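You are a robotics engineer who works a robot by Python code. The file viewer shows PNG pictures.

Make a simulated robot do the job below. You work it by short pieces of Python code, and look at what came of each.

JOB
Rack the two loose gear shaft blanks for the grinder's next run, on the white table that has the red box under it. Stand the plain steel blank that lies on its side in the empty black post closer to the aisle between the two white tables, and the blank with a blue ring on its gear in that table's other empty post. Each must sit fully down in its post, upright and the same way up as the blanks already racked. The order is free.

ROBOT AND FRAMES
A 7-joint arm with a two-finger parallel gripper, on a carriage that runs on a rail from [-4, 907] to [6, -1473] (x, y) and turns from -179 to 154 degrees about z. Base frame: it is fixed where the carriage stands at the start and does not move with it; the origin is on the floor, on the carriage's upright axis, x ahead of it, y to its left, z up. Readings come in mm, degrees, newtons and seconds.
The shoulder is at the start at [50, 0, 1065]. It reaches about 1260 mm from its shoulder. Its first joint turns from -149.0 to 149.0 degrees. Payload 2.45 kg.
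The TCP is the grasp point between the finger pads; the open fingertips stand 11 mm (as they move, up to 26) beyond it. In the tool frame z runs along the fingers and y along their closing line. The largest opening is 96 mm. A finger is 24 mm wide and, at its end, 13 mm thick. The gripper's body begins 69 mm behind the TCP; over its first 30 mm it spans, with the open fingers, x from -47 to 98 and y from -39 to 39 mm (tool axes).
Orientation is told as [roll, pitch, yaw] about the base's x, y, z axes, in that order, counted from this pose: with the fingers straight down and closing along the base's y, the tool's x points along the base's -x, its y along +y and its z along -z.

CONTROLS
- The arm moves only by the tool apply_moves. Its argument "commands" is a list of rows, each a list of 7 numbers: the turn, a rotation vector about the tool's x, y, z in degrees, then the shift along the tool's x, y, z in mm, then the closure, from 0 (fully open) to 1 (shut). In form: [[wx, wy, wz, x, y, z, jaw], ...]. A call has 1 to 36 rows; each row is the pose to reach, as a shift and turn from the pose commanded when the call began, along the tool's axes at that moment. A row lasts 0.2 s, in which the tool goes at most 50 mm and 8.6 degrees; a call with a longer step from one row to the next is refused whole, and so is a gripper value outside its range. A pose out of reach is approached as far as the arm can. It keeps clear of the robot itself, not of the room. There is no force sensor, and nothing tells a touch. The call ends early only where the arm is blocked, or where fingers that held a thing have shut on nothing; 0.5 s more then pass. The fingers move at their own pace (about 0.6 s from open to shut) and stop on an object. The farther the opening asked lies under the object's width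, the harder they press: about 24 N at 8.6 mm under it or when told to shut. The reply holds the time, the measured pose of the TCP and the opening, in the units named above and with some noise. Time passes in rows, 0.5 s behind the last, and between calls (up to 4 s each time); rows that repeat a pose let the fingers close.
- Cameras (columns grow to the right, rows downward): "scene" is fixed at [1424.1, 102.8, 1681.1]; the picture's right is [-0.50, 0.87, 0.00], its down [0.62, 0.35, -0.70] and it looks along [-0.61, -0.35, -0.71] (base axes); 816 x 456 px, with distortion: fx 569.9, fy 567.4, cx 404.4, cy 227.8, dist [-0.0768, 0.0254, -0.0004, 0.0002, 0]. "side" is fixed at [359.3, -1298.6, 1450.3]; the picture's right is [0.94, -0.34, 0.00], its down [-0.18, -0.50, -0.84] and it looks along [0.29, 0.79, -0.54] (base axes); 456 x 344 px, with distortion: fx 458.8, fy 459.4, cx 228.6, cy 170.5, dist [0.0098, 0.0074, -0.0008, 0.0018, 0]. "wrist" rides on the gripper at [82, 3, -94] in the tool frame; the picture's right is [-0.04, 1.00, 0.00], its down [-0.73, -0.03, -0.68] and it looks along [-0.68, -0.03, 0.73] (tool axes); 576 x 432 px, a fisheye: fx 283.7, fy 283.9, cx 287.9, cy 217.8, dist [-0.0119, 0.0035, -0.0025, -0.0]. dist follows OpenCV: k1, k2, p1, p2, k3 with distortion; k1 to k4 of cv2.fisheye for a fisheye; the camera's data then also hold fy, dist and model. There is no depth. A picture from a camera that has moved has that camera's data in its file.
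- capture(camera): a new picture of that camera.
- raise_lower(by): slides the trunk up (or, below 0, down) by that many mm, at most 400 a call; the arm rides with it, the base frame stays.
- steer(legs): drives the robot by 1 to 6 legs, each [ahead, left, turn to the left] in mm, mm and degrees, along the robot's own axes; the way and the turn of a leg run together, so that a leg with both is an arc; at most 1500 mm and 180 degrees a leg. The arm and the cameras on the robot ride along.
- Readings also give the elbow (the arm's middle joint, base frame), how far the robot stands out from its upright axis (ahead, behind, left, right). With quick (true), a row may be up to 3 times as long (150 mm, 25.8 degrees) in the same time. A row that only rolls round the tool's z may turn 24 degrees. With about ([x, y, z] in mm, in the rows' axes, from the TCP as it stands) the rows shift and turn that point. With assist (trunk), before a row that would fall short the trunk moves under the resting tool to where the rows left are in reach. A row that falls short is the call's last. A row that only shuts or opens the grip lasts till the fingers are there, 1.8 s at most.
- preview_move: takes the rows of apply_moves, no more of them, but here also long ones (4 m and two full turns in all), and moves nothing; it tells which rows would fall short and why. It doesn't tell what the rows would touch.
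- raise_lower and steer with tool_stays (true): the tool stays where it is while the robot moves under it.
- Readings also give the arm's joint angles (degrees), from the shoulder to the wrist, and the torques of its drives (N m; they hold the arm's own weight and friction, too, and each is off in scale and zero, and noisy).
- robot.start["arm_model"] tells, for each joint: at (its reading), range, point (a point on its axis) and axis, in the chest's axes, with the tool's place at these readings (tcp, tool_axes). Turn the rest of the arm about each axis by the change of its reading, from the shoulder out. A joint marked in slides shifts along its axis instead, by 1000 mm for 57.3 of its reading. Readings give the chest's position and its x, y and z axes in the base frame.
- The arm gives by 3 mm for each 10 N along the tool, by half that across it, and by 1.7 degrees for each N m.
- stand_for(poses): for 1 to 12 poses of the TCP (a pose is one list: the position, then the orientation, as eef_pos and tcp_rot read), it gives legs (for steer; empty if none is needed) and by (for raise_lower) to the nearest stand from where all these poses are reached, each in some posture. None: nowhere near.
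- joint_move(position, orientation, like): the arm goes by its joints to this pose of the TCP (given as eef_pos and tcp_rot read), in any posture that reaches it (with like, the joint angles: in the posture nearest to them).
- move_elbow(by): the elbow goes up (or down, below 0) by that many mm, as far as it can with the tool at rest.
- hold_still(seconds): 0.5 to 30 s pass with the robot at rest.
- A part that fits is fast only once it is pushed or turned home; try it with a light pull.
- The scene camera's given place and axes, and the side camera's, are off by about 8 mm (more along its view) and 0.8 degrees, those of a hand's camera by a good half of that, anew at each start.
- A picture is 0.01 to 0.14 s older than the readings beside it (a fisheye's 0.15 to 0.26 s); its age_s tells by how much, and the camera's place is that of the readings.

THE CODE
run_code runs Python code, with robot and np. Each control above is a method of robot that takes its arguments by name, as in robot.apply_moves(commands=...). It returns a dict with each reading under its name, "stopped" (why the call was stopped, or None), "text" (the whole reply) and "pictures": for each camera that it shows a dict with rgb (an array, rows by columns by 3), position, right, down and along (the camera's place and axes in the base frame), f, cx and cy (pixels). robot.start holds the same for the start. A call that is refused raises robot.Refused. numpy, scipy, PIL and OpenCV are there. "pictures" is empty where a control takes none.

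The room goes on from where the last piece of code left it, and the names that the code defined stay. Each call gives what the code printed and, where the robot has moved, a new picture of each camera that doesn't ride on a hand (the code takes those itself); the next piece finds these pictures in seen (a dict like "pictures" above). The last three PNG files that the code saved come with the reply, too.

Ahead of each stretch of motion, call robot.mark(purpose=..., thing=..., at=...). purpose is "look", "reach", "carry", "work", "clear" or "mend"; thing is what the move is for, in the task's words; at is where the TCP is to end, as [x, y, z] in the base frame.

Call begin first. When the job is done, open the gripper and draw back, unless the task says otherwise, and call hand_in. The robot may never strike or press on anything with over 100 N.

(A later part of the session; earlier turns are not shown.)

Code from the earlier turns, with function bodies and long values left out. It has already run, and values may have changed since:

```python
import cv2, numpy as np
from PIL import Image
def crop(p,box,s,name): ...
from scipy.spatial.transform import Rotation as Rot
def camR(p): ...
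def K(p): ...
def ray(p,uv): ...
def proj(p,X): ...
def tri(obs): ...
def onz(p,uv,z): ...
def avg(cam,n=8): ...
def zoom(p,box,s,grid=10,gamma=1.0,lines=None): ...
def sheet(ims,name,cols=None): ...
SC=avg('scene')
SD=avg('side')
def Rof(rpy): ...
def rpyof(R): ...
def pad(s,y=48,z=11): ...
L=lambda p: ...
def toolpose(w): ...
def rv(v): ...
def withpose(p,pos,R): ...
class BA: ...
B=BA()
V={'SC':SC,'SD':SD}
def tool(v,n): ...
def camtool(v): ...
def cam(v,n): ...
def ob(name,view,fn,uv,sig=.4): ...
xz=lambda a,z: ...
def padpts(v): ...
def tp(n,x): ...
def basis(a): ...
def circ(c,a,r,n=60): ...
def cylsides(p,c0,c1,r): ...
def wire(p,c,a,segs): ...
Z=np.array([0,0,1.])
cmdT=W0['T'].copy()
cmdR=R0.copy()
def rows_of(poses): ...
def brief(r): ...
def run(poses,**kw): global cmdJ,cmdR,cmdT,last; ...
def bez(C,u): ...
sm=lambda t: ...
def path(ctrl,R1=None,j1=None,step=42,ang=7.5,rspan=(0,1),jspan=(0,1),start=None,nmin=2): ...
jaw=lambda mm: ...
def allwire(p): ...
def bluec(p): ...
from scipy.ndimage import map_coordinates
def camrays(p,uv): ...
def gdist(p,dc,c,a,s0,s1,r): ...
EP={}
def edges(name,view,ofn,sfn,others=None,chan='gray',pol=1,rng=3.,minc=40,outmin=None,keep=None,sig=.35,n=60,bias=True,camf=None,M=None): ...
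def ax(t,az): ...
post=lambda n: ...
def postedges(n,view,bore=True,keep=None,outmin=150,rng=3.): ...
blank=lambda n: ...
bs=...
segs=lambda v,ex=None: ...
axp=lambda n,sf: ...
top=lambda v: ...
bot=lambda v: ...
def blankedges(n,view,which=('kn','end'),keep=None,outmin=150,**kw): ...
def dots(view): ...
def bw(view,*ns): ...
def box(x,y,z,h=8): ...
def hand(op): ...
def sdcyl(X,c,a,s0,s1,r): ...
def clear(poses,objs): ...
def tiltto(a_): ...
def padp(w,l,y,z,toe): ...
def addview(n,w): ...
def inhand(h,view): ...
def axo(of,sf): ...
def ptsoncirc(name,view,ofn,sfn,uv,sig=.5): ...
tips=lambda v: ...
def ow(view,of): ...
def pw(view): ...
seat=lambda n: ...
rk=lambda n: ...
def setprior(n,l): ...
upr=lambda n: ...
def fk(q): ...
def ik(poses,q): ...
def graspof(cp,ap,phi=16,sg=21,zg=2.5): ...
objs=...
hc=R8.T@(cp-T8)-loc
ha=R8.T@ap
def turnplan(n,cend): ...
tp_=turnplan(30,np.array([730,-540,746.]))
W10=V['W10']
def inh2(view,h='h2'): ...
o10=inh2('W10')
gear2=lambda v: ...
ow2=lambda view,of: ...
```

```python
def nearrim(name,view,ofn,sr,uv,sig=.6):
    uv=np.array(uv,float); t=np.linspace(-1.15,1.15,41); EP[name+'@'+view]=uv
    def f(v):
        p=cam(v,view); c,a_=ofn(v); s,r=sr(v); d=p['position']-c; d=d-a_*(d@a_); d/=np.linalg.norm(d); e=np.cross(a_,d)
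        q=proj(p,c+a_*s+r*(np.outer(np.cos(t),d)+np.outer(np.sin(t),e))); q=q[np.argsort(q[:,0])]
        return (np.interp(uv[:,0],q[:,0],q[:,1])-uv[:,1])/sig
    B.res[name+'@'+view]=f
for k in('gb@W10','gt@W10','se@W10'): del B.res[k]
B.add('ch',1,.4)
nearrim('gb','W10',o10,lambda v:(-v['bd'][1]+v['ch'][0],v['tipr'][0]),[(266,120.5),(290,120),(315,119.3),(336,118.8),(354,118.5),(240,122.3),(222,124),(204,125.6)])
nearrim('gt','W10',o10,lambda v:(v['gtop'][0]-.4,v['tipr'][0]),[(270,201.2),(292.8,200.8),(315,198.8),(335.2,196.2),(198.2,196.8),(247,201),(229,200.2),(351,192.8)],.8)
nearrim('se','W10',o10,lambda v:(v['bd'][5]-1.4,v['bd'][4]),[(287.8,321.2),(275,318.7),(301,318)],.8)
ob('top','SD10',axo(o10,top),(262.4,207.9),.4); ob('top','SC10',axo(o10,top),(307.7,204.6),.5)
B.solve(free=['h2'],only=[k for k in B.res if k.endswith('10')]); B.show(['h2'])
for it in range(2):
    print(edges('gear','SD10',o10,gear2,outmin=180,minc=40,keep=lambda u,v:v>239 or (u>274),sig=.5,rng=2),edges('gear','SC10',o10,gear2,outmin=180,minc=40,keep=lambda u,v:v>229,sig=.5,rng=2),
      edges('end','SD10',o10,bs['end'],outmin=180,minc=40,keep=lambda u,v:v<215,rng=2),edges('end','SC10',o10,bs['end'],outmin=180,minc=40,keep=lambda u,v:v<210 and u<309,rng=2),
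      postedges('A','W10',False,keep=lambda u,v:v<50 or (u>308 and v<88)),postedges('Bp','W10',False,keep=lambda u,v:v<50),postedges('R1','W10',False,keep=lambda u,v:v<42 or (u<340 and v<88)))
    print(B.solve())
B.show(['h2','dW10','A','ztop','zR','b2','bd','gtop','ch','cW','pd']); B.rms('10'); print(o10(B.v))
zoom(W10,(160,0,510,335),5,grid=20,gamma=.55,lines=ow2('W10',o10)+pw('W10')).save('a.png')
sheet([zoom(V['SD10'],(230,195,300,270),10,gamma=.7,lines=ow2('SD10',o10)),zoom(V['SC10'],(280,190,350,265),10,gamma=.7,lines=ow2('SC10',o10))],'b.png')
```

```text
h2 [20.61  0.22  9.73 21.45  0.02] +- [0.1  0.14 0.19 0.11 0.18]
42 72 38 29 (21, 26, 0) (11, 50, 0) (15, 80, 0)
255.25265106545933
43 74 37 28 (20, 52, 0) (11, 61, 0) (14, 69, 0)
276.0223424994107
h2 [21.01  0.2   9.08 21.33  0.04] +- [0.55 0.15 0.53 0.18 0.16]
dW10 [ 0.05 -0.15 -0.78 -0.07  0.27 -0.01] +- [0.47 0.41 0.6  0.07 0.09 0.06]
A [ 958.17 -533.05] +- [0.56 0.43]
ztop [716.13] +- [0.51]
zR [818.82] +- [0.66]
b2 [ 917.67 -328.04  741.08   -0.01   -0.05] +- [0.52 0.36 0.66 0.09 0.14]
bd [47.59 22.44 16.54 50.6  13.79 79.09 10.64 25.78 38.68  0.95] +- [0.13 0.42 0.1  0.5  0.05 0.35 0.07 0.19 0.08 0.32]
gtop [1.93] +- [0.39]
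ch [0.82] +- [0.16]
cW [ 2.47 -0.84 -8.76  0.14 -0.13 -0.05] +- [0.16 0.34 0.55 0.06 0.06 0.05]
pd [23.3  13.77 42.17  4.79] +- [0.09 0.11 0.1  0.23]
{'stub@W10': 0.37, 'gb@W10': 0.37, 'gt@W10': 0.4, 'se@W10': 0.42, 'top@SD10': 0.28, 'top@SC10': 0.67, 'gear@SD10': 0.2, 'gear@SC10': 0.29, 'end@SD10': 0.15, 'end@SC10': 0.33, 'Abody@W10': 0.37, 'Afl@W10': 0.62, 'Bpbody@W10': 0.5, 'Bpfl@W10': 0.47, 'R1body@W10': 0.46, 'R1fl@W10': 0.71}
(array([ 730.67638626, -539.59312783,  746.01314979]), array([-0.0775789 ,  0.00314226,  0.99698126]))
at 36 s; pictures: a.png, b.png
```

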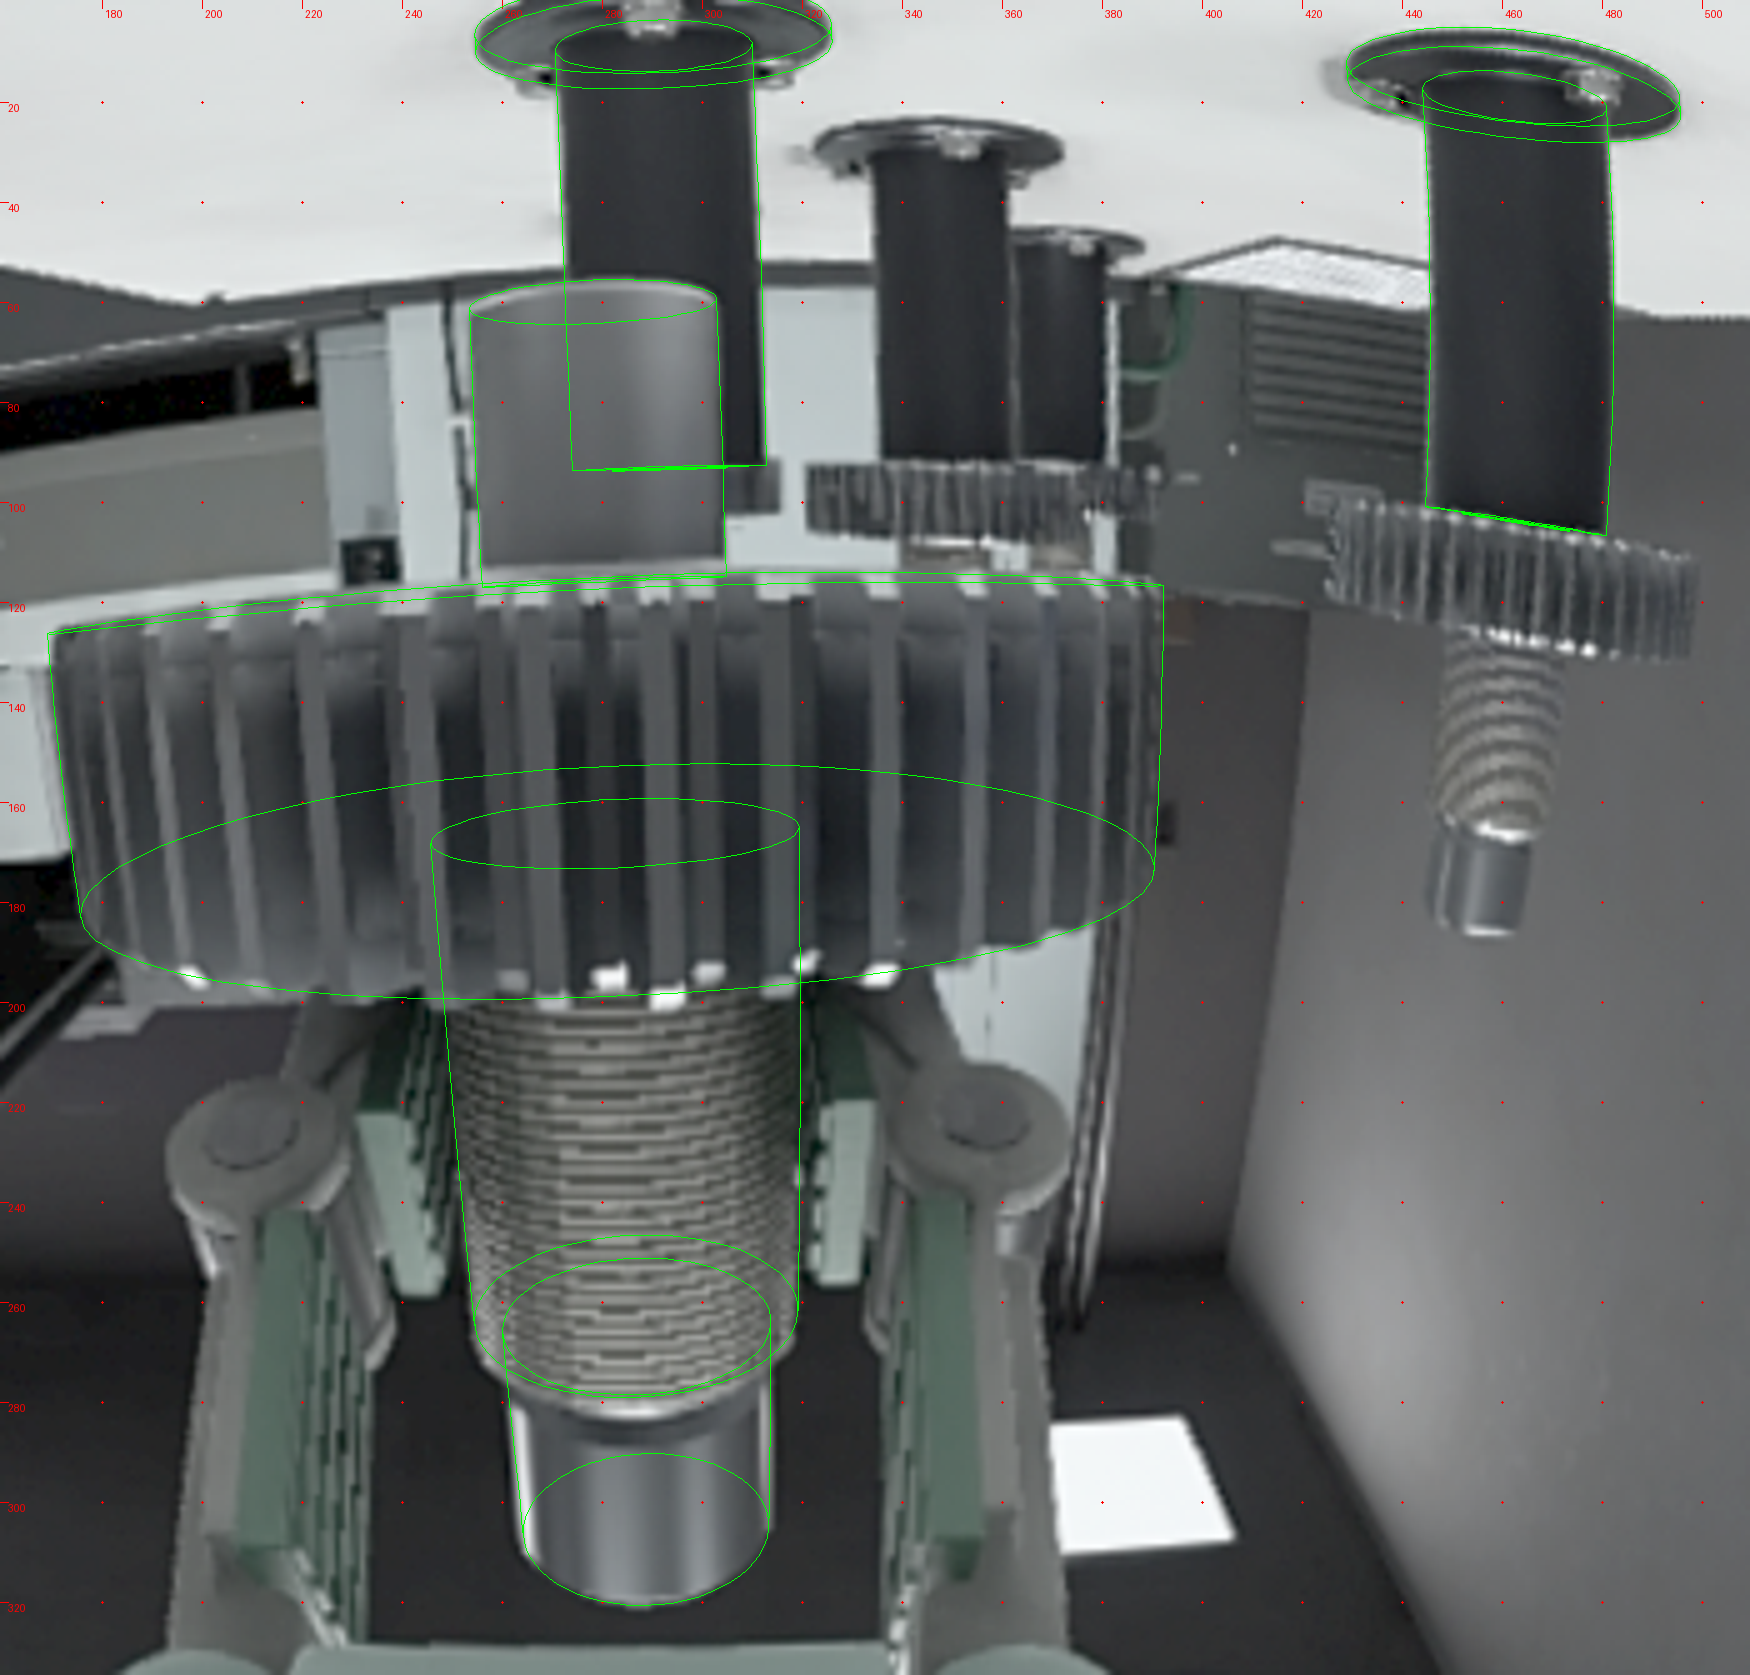

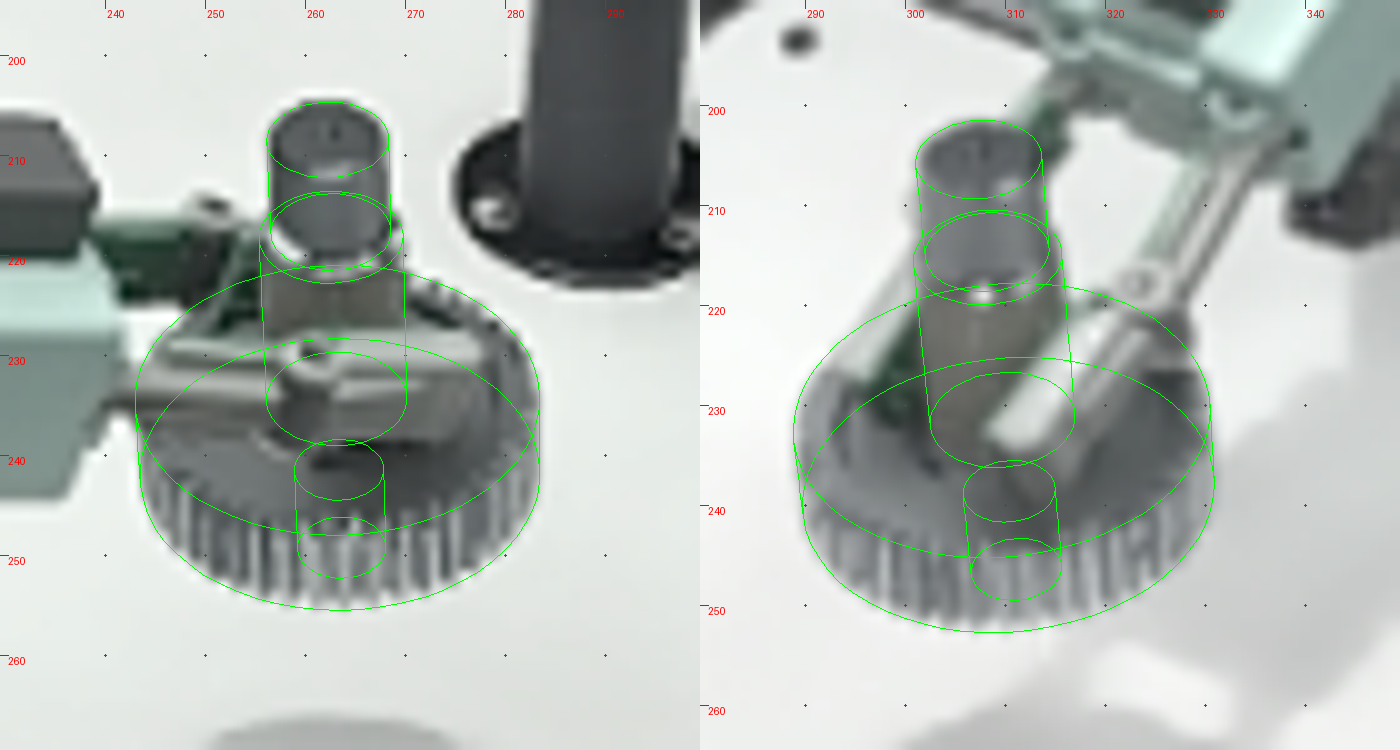

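```python
def aim(view,of,target,k=1.):
    T,R=tool(B.v,view); sb=axo(of,bot)(B.v); a_=of(B.v)[1]; dR=Rot.from_rotvec(k*np.cross(a_,Z)).as_matrix()
    return cmdT+(target-sb)+(sb-T)-dR@(sb-T),dR@cmdR
hov,Rn=aim('W10',o10,np.r_[B.v['A'],B.v['ztop']+11])
pl=path([cmdT+[60,2,45],hov+[-50,0,32],hov+[0,0,32],hov],Rn,step=32,rspan=(0,.7))
clear(pl,objs)
stl=tool(B.v,'W10')[1].T@(axo(o10,bot)(B.v)-tool(B.v,'W10')[0]); print(np.array([T+R@stl for T,R,j in pl]).round(0)); print(ik(pl,last['joint angles'])[-1])
robot.mark(purpose='carry',thing='plain steel blank',at=[float(hov[0]),float(hov[1]),float(hov[2])-36])
run(pl)
```

```text
{('fing', 'A'): 63.2, ('link', 'A'): 72.3}
[[ 738. -540.  701.]
 [ 749. -540.  708.]
 [ 767. -539.  718.]
 [ 790. -538.  727.]
 [ 817. -537.  736.]
 [ 846. -536.  743.]
 [ 876. -535.  749.]
 [ 905. -534.  751.]
 [ 931. -534.  750.]
 [ 950. -534.  743.]
 [ 958. -533.  732.]
 [ 958. -533.  727.]]
[ 37.11386037  77.9512256   13.70350709  11.70350709  70.95626989 -36.48907121 -81.91004731]
None {'time_s': 38.7, 'eef_pos': [956.8, -534.3, 799.6], 'tcp_rot': [0.0, -69.1, 0.1], 'opening': 31.9, 'joint angles': [37.1, 78.0, 13.4, 11.9, 71.0, -36.5, -81.9], 'joint torques': [-1.68, 53.18, -11.26, -8.86, 2.79, 0.95, -0.35], 'chest position': [0.9, -0.4, 1065.1]}
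cmd [ 956.9 -533.5  798.5] [ -0.2 -69.    0.1]
at 39 s; pictures: scene, side
```

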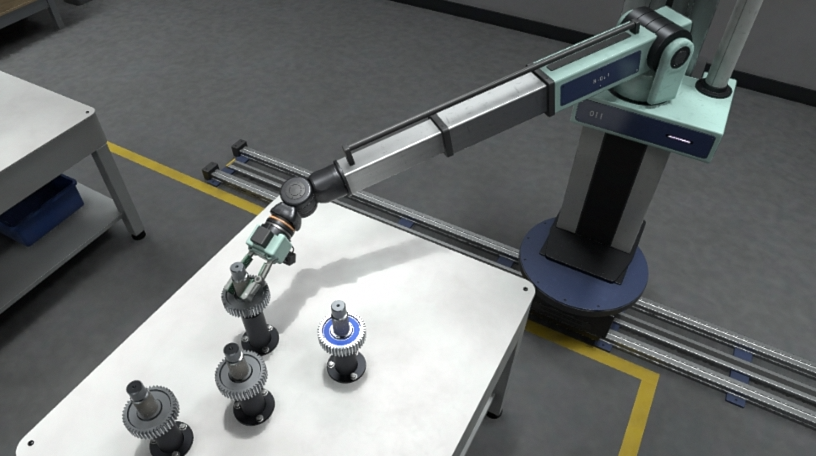

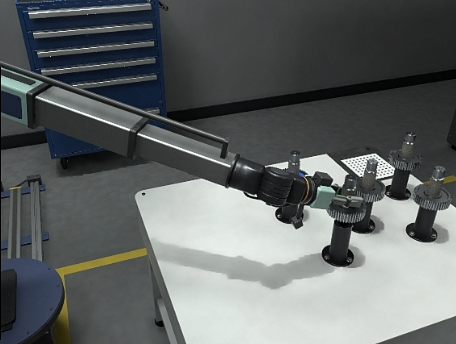

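```python
addview('W11',avg('wrist')); W11=V['W11']; print(W11['T'],rpyof(W11['R'])); setprior('W11',[cmdT,last['eef_pos']]); B.v['dW11']=B.pr['dW11'][0].copy()
addview('SC11',avg('scene')); addview('SD11',avg('side')); o11=inh2('W11')
for it in range(2):
    print(edges('gear','SD11',o11,gear2,outmin=180,minc=40,sig=.5,rng=2),edges('gear','SC11',o11,gear2,outmin=180,minc=40,sig=.5,rng=2),
      edges('end','SD11',o11,bs['end'],lambda v:segs(v,'end'),outmin=180,minc=40,rng=2),edges('end','SC11',o11,bs['end'],lambda v:segs(v,'end'),outmin=180,minc=40,rng=2),
      postedges('A','W11',False,rng=4))
    B.solve(free=['dW11'],only=[k for k in B.res if k.endswith('11')])
B.show(['dW11']); B.rms('11'); print(o11(B.v),np.r_[B.v['A'],B.v['ztop']]-axo(o11,bot)(B.v))
zoom(W11,(150,0,420,335),4,grid=20,gamma=.55,lines=ow2('W11',o11)+pw('W11')+dots('W11')).save('a.png')
sheet([zoom(V['SD11'],(310,165,385,270),9,gamma=.7,lines=ow2('SD11',o11)+pw('SD11')),zoom(V['SC11'],(205,250,290,360),9,gamma=.7,lines=ow2('SC11',o11)+pw('SC11'))],'b.png')
zoom(W11,(210,0,350,90),11,grid=10,gamma=.5).save('c.png')
```

```text
[ 957.18613678 -533.52173077  798.33194001] [ -0.00347545 -69.00966934  -0.10571647]
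0 81 22 40 (16, 0, 0)
0 79 22 42 (15, 0, 0)
dW11 [-0.25  0.21 -0.8   0.24  0.01  0.  ] +- [0.17 0.15 0.1  0.1  0.09 0.1 ]
{'gear@SC11': 0.34, 'end@SD11': 0.36, 'end@SC11': 0.72, 'Abody@W11': 0.5}
(array([ 957.88062564, -533.0164191 ,  774.66126081]), array([-0.00586359, -0.00345086,  0.99997685])) [  0.00575597  -0.2019174  -10.30837521]
at 39 s; pictures: a.png, b.png, c.png
```

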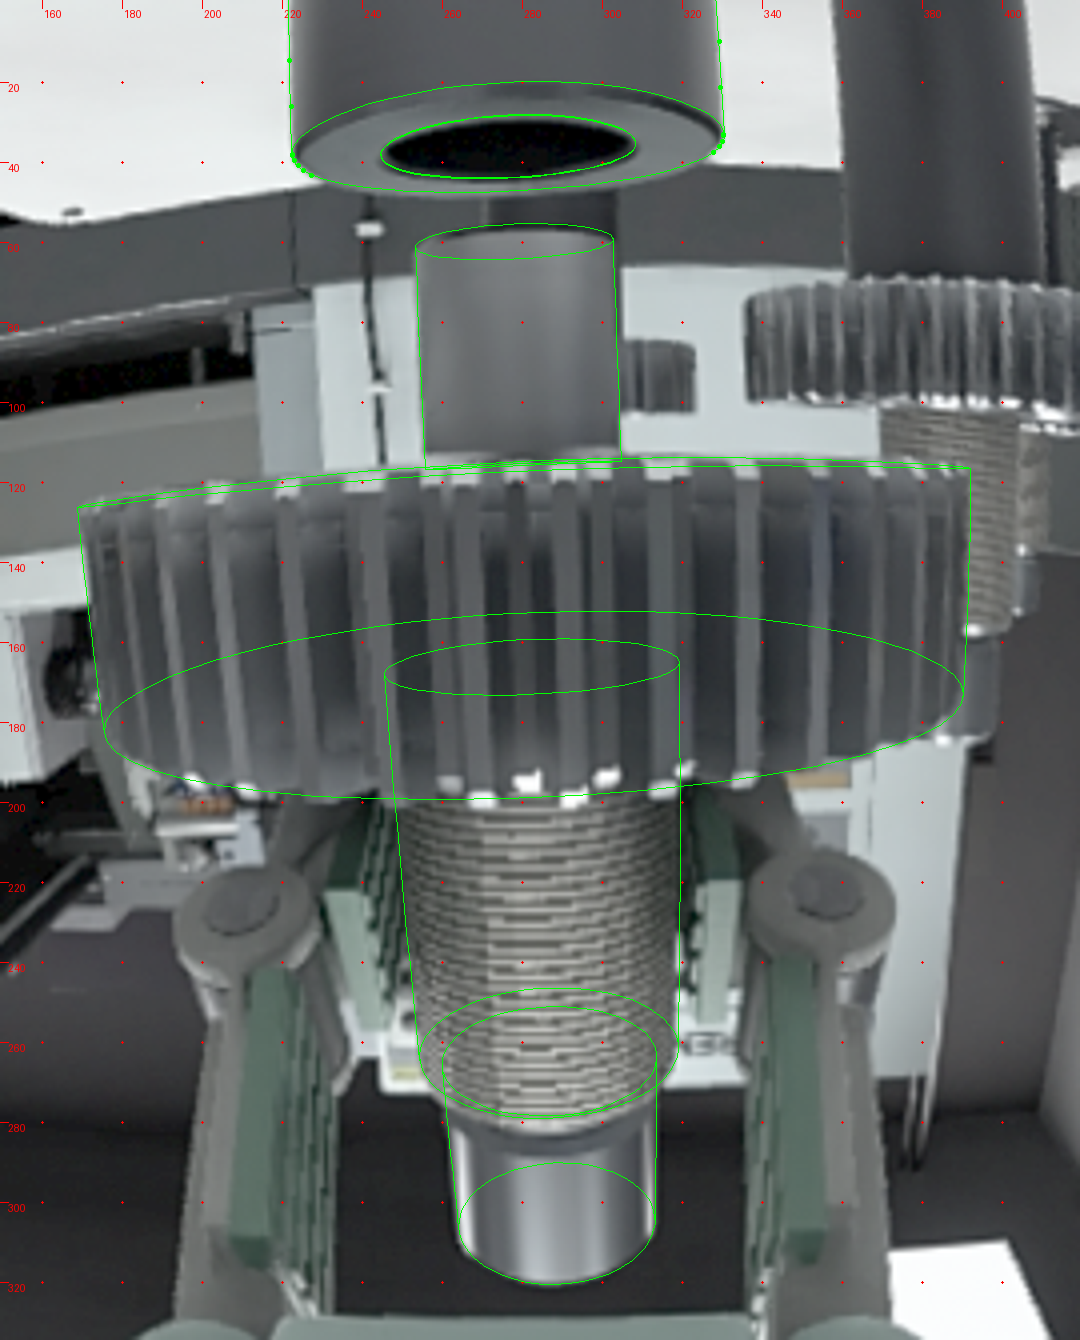

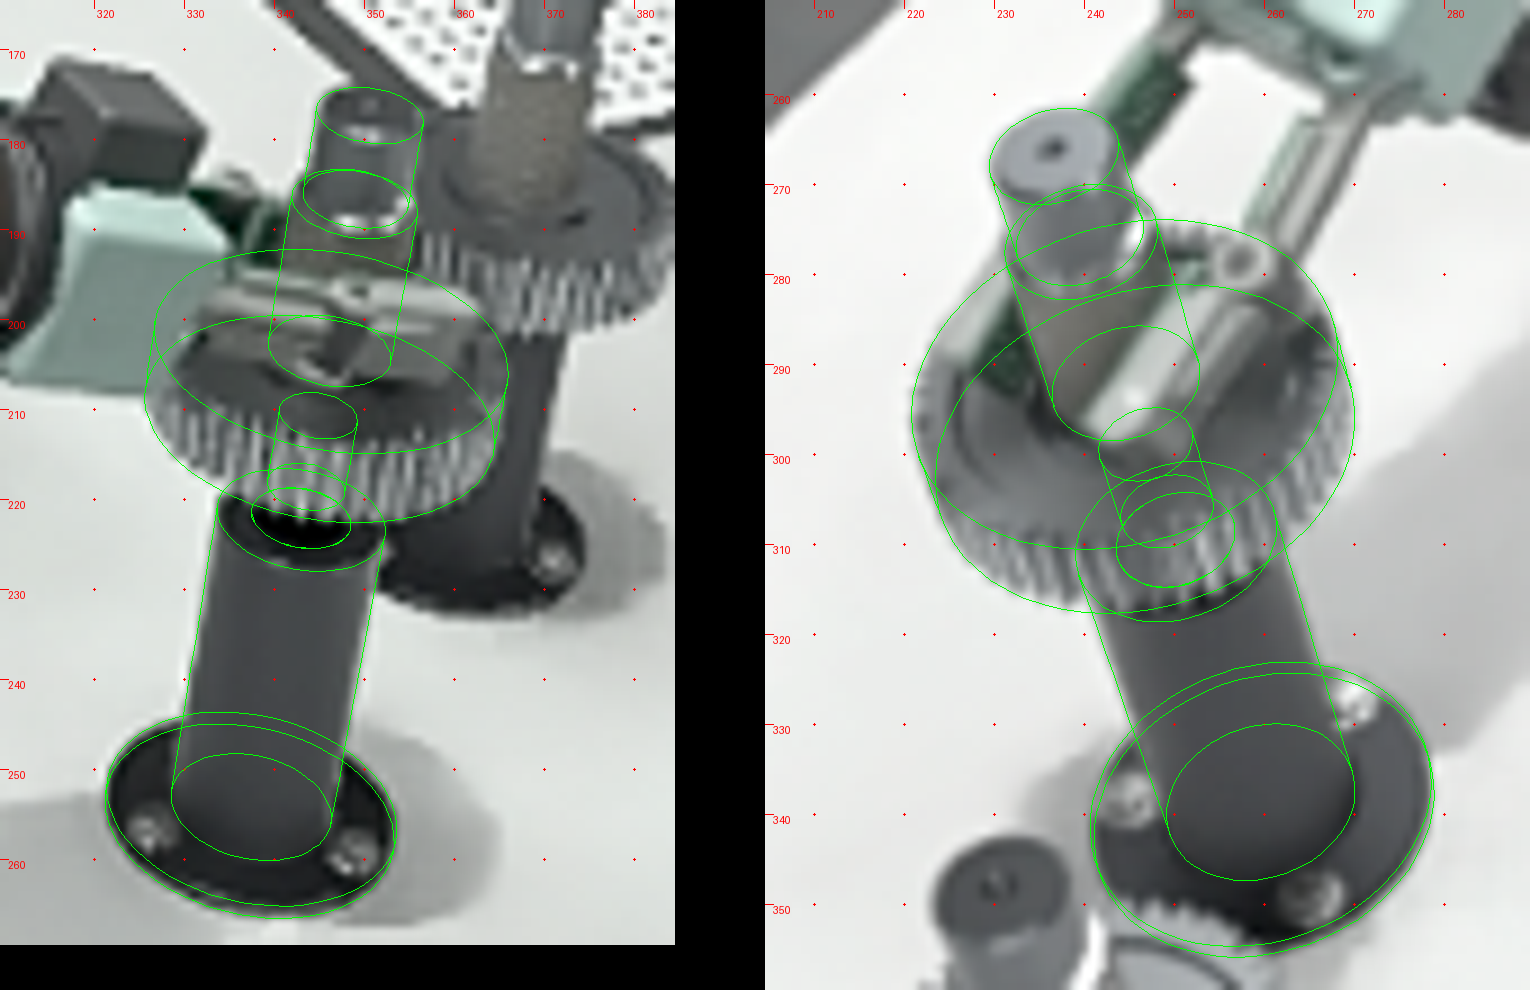

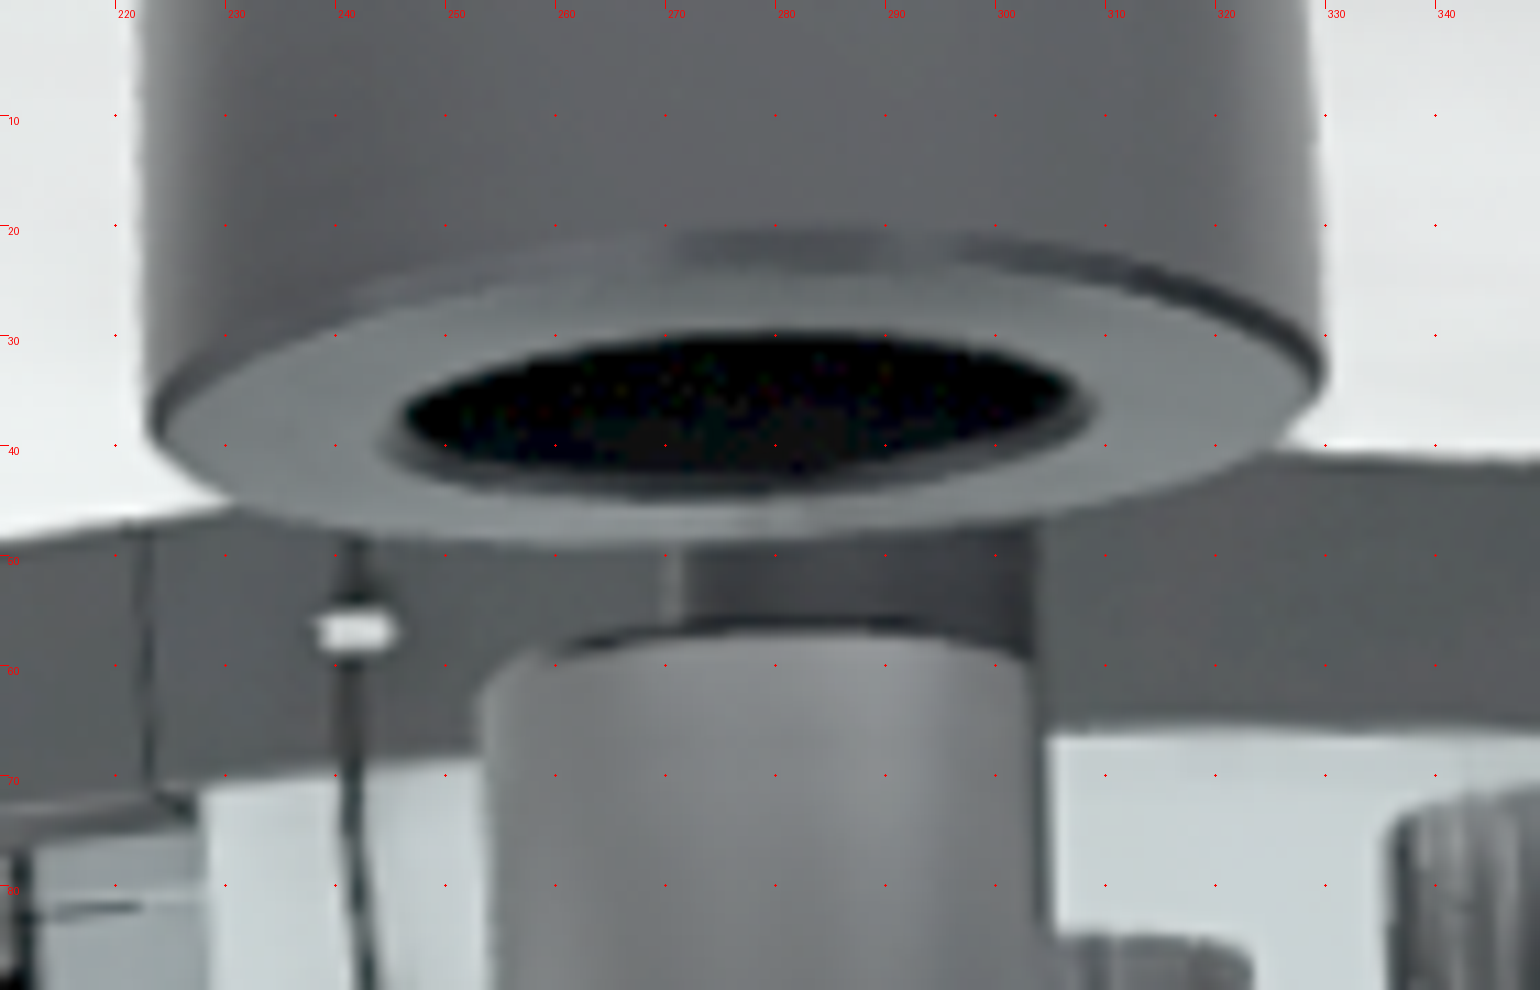

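```python
base=cmdT+[.2,0,0]
run([(base+[0,0,-dz],cmdR,1.) for dz in(3,7,11,16,21,26,30,33,35,36.5)])
```

```text
None {'time_s': 40.8, 'eef_pos': [957.9, -533.0, 764.6], 'tcp_rot': [-0.1, -69.1, 0.1], 'opening': 31.9, 'joint angles': [37.1, 75.9, 13.6, 12.2, 73.8, -35.8, -85.4], 'joint torques': [-1.48, 49.71, -12.19, -9.97, 2.64, 0.61, -0.39], 'chest position': [0.8, -0.4, 1065.1]}
cmd [ 957.1 -533.5  762. ] [ -0.2 -69.    0.1]
at 41 s; pictures: scene, side
```

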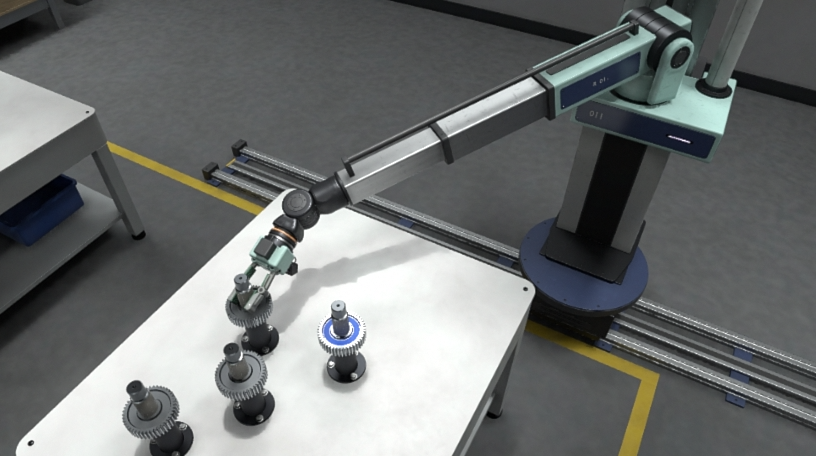

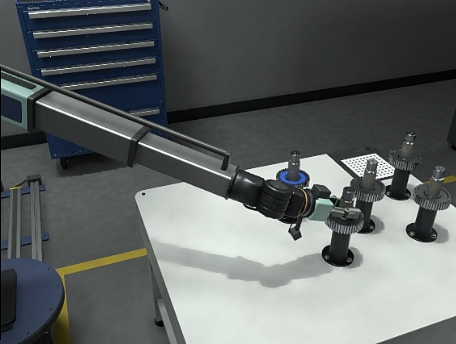

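```python
addview('W12',avg('wrist')); W12=V['W12']; print(W12['T'],rpyof(W12['R']))
d=avg('side')
sheet([zoom(W12,(150,0,420,335),4,grid=20,gamma=.55,lines=ow2('W12',inh2('W12'))[:0]),zoom(d,(310,165,385,270),9,gamma=.7)],'a.png')
zoom(W12,(210,70,400,140),10,grid=10,gamma=.45).save('c.png')
```

```text
[ 957.10992978 -533.274359    764.94078292] [ -0.03279888 -69.11162413  -0.05908416]
at 41 s; pictures: c.png
```

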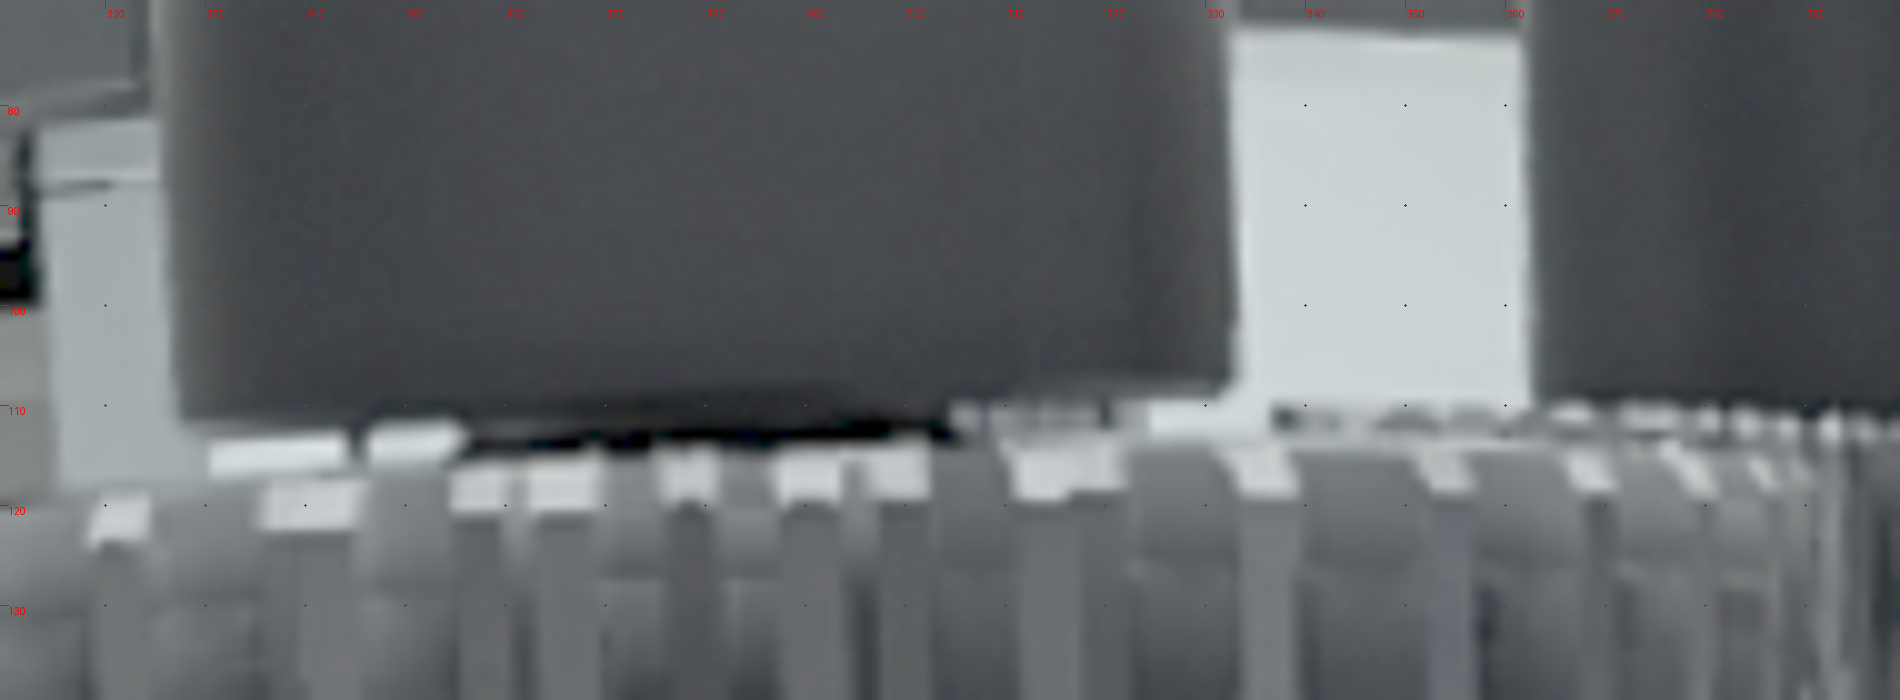

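```python
sc=cam(B.v,'SC'); ims=[]
for n,bx_ in(('A',(236,297,264,322)),('Bp',(328,323,356,348))):
    c=np.r_[B.v[n],B.v['ztop']+.5]; d=sc['position']-c; d[2]=0; d/=np.linalg.norm(d)
    ds=np.arange(-6,42,1.5); q=proj(sc,[c-d*12.9-Z*k for k in ds]); f=map_coordinates(SC['rgbf'].mean(2),[q[:,1],q[:,0]],order=3)
    print(n,list(zip(ds.tolist(),f.round(0).tolist())))
    ims.append(zoom(SC,bx_,30,gamma=.5,lines=[proj(sc,circ(c,Z,13.8)),proj(sc,circ(c-Z*24.3,Z,12.9))]))
sheet(ims,'a.png'); print(B.v['bd'][7])
```

```text
A [(-6.0, 57.0), (-4.5, 58.0), (-3.0, 58.0), (-1.5, 48.0), (0.0, 32.0), (1.5, 16.0), (3.0, 6.0), (4.5, 1.0), (6.0, -0.0), (7.5, 1.0), (9.0, 1.0), (10.5, 2.0), (12.0, 2.0), (13.5, 1.0), (15.0, 1.0), (16.5, 2.0), (18.0, 2.0), (19.5, 1.0), (21.0, 1.0), (22.5, 4.0), (24.0, 11.0), (25.5, 19.0), (27.0, 25.0), (28.5, 28.0), (30.0, 29.0), (31.5, 32.0), (33.0, 40.0), (34.5, 52.0), (36.0, 62.0), (37.5, 67.0), (39.0, 66.0), (40.5, 64.0)]
Bp [(-6.0, 127.0), (-4.5, 122.0), (-3.0, 105.0), (-1.5, 81.0), (0.0, 55.0), (1.5, 31.0), (3.0, 14.0), (4.5, 4.0), (6.0, -1.0), (7.5, -1.0), (9.0, 1.0), (10.5, 1.0), (12.0, 1.0), (13.5, 1.0), (15.0, 1.0), (16.5, 1.0), (18.0, 1.0), (19.5, 1.0), (21.0, 1.0), (22.5, 3.0), (24.0, 11.0), (25.5, 24.0), (27.0, 36.0), (28.5, 42.0), (30.0, 42.0), (31.5, 39.0), (33.0, 37.0), (34.5, 35.0), (36.0, 35.0), (37.5, 41.0), (39.0, 62.0), (40.5, 93.0)]
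25.777197587698158
at 41 s; pictures: a.png
```

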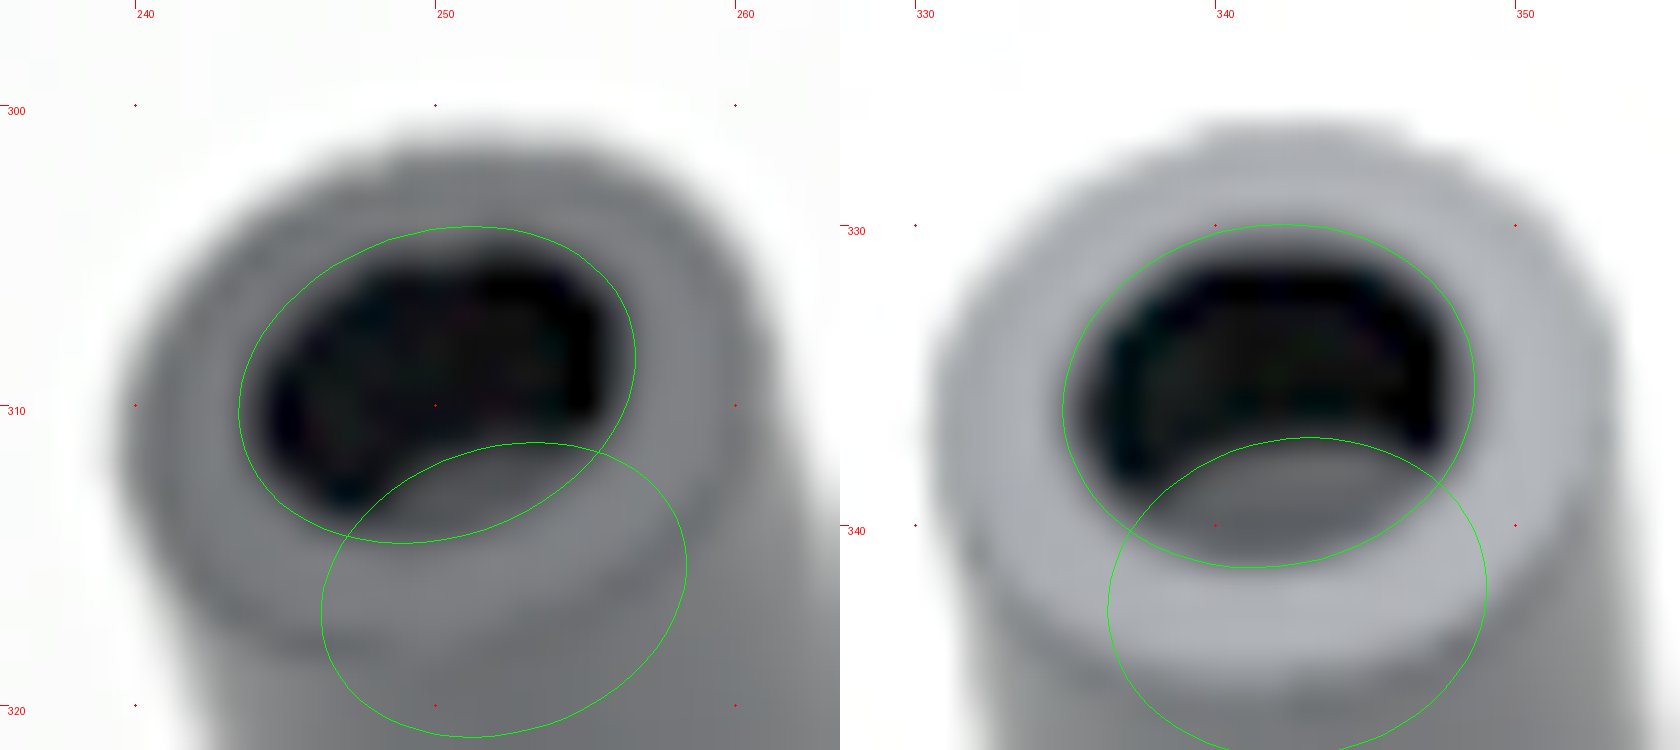

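```python
up=cmdT+[0,0,2.4]
pl=[(up,cmdR,1.),(up,cmdR,jaw(66))]
end=up+[-125,0,75]
pl+=path([up+[-25,0,22],end],start=pl[-1],step=30)
objs['plain']=(*inh2('W12')(B.v),segs(B.v)); clear(pl[2:],objs)
robot.mark(purpose='clear',thing='plain steel blank',at=list(map(float,end)))
run(pl)
```

```text
{('fing', 'A'): 36.5, ('fing', 'plain'): 7.7, ('link', 'A'): 47.9, ('link', 'plain'): 17.1, ('body', 'A'): 74.1, ('body', 'plain'): 39.7, ('cam', 'A'): 78.2, ('cam', 'plain'): 45.6}
None {'time_s': 44.4, 'eef_pos': [832.5, -534.2, 840.5], 'tcp_rot': [0.0, -69.1, 0.1], 'opening': 65.8, 'joint angles': [42.6, 79.4, 10.5, 9.1, 70.4, -42.1, -82.6], 'joint torques': [-1.5, 30.89, -6.85, -4.83, 1.16, 0.49, -0.37], 'chest position': [0.2, -0.0, 1063.8]}
cmd [ 832.1 -533.5  839.4] [ -0.2 -69.    0.1]
at 44 s; pictures: scene, side
```

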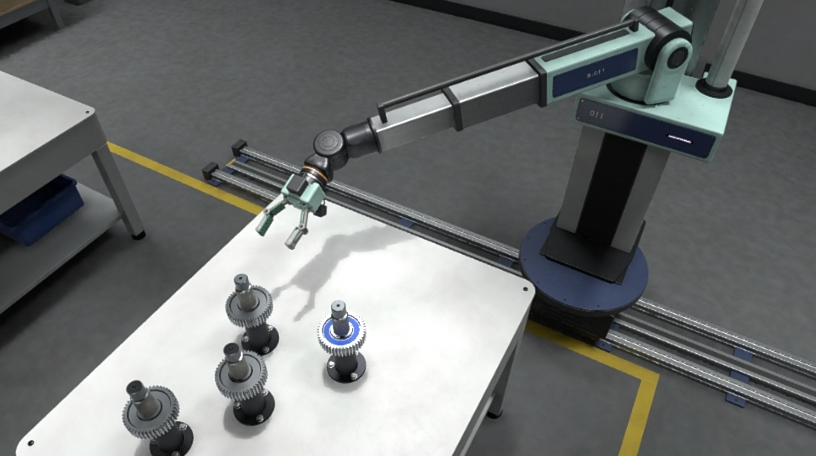

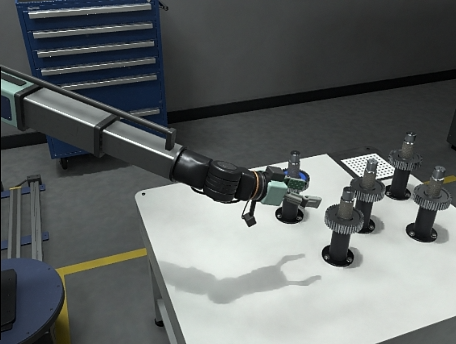

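```python
addview('W13',avg('wrist')); W13=V['W13']; setprior('W13',[cmdT,last['eef_pos']]); B.v['dW13']=B.pr['dW13'][0].copy()
addview('SC13',avg('scene')); addview('SD13',avg('side'))
B.add('p3',np.r_[B.v['A'],741,0,0]); B.add('b3',B.v['b2'])
for it in range(2):
    for n in('p3','b3'):
        for vw in('SC13','SD13'):
            for k in('gear','end','kn'): edges(n+k,vw,upr(n),bs[k],lambda v,k=k:segs(v,k),outmin=180,minc=40,sig=.5,rng=2,keep=(lambda u,v:v>338) if (n,vw,k)==('b3','SC13','gear') else None)
    B.solve(free=['p3','b3'],only=[k for k in B.res if k.endswith('13')])
B.show(['p3','A','b3','Bp']); print('racked',rk('R1')(B.v)[0])
zoom(W13,(0,0,576,300),3,grid=0,gamma=.65).rotate(180).save('a.png')
sheet([zoom(V['SD13'],(260,120,456,275),5,grid=0,gamma=.7),zoom(V['SC13'],(110,260,380,456),3,grid=0,gamma=.8)],'b.png')
df=lambda a,b:Image.fromarray(np.clip(np.abs(a['rgbf']/a['rgbf'].mean()-b['rgbf']/b['rgbf'].mean())*250,0,255).astype(np.uint8))
sheet([df(SC,V['SC13']),df(SD,V['SD13'])],'c.png')
```

```text
p3 [ 957.62 -533.22  739.96    0.21   -0.15] +- [0.44 0.52 0.59 0.51 0.43]
A [ 958.17 -533.05] +- 
b3 [ 917.55 -328.99  741.35   -0.85   -0.04] +- [0.51 0.6  1.04 0.5  0.49]
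Bp [ 917.41 -328.65] +- 
racked [1091.94989964 -439.99540103  739.72450865]
at 44 s; pictures: a.png, b.png, c.png
```

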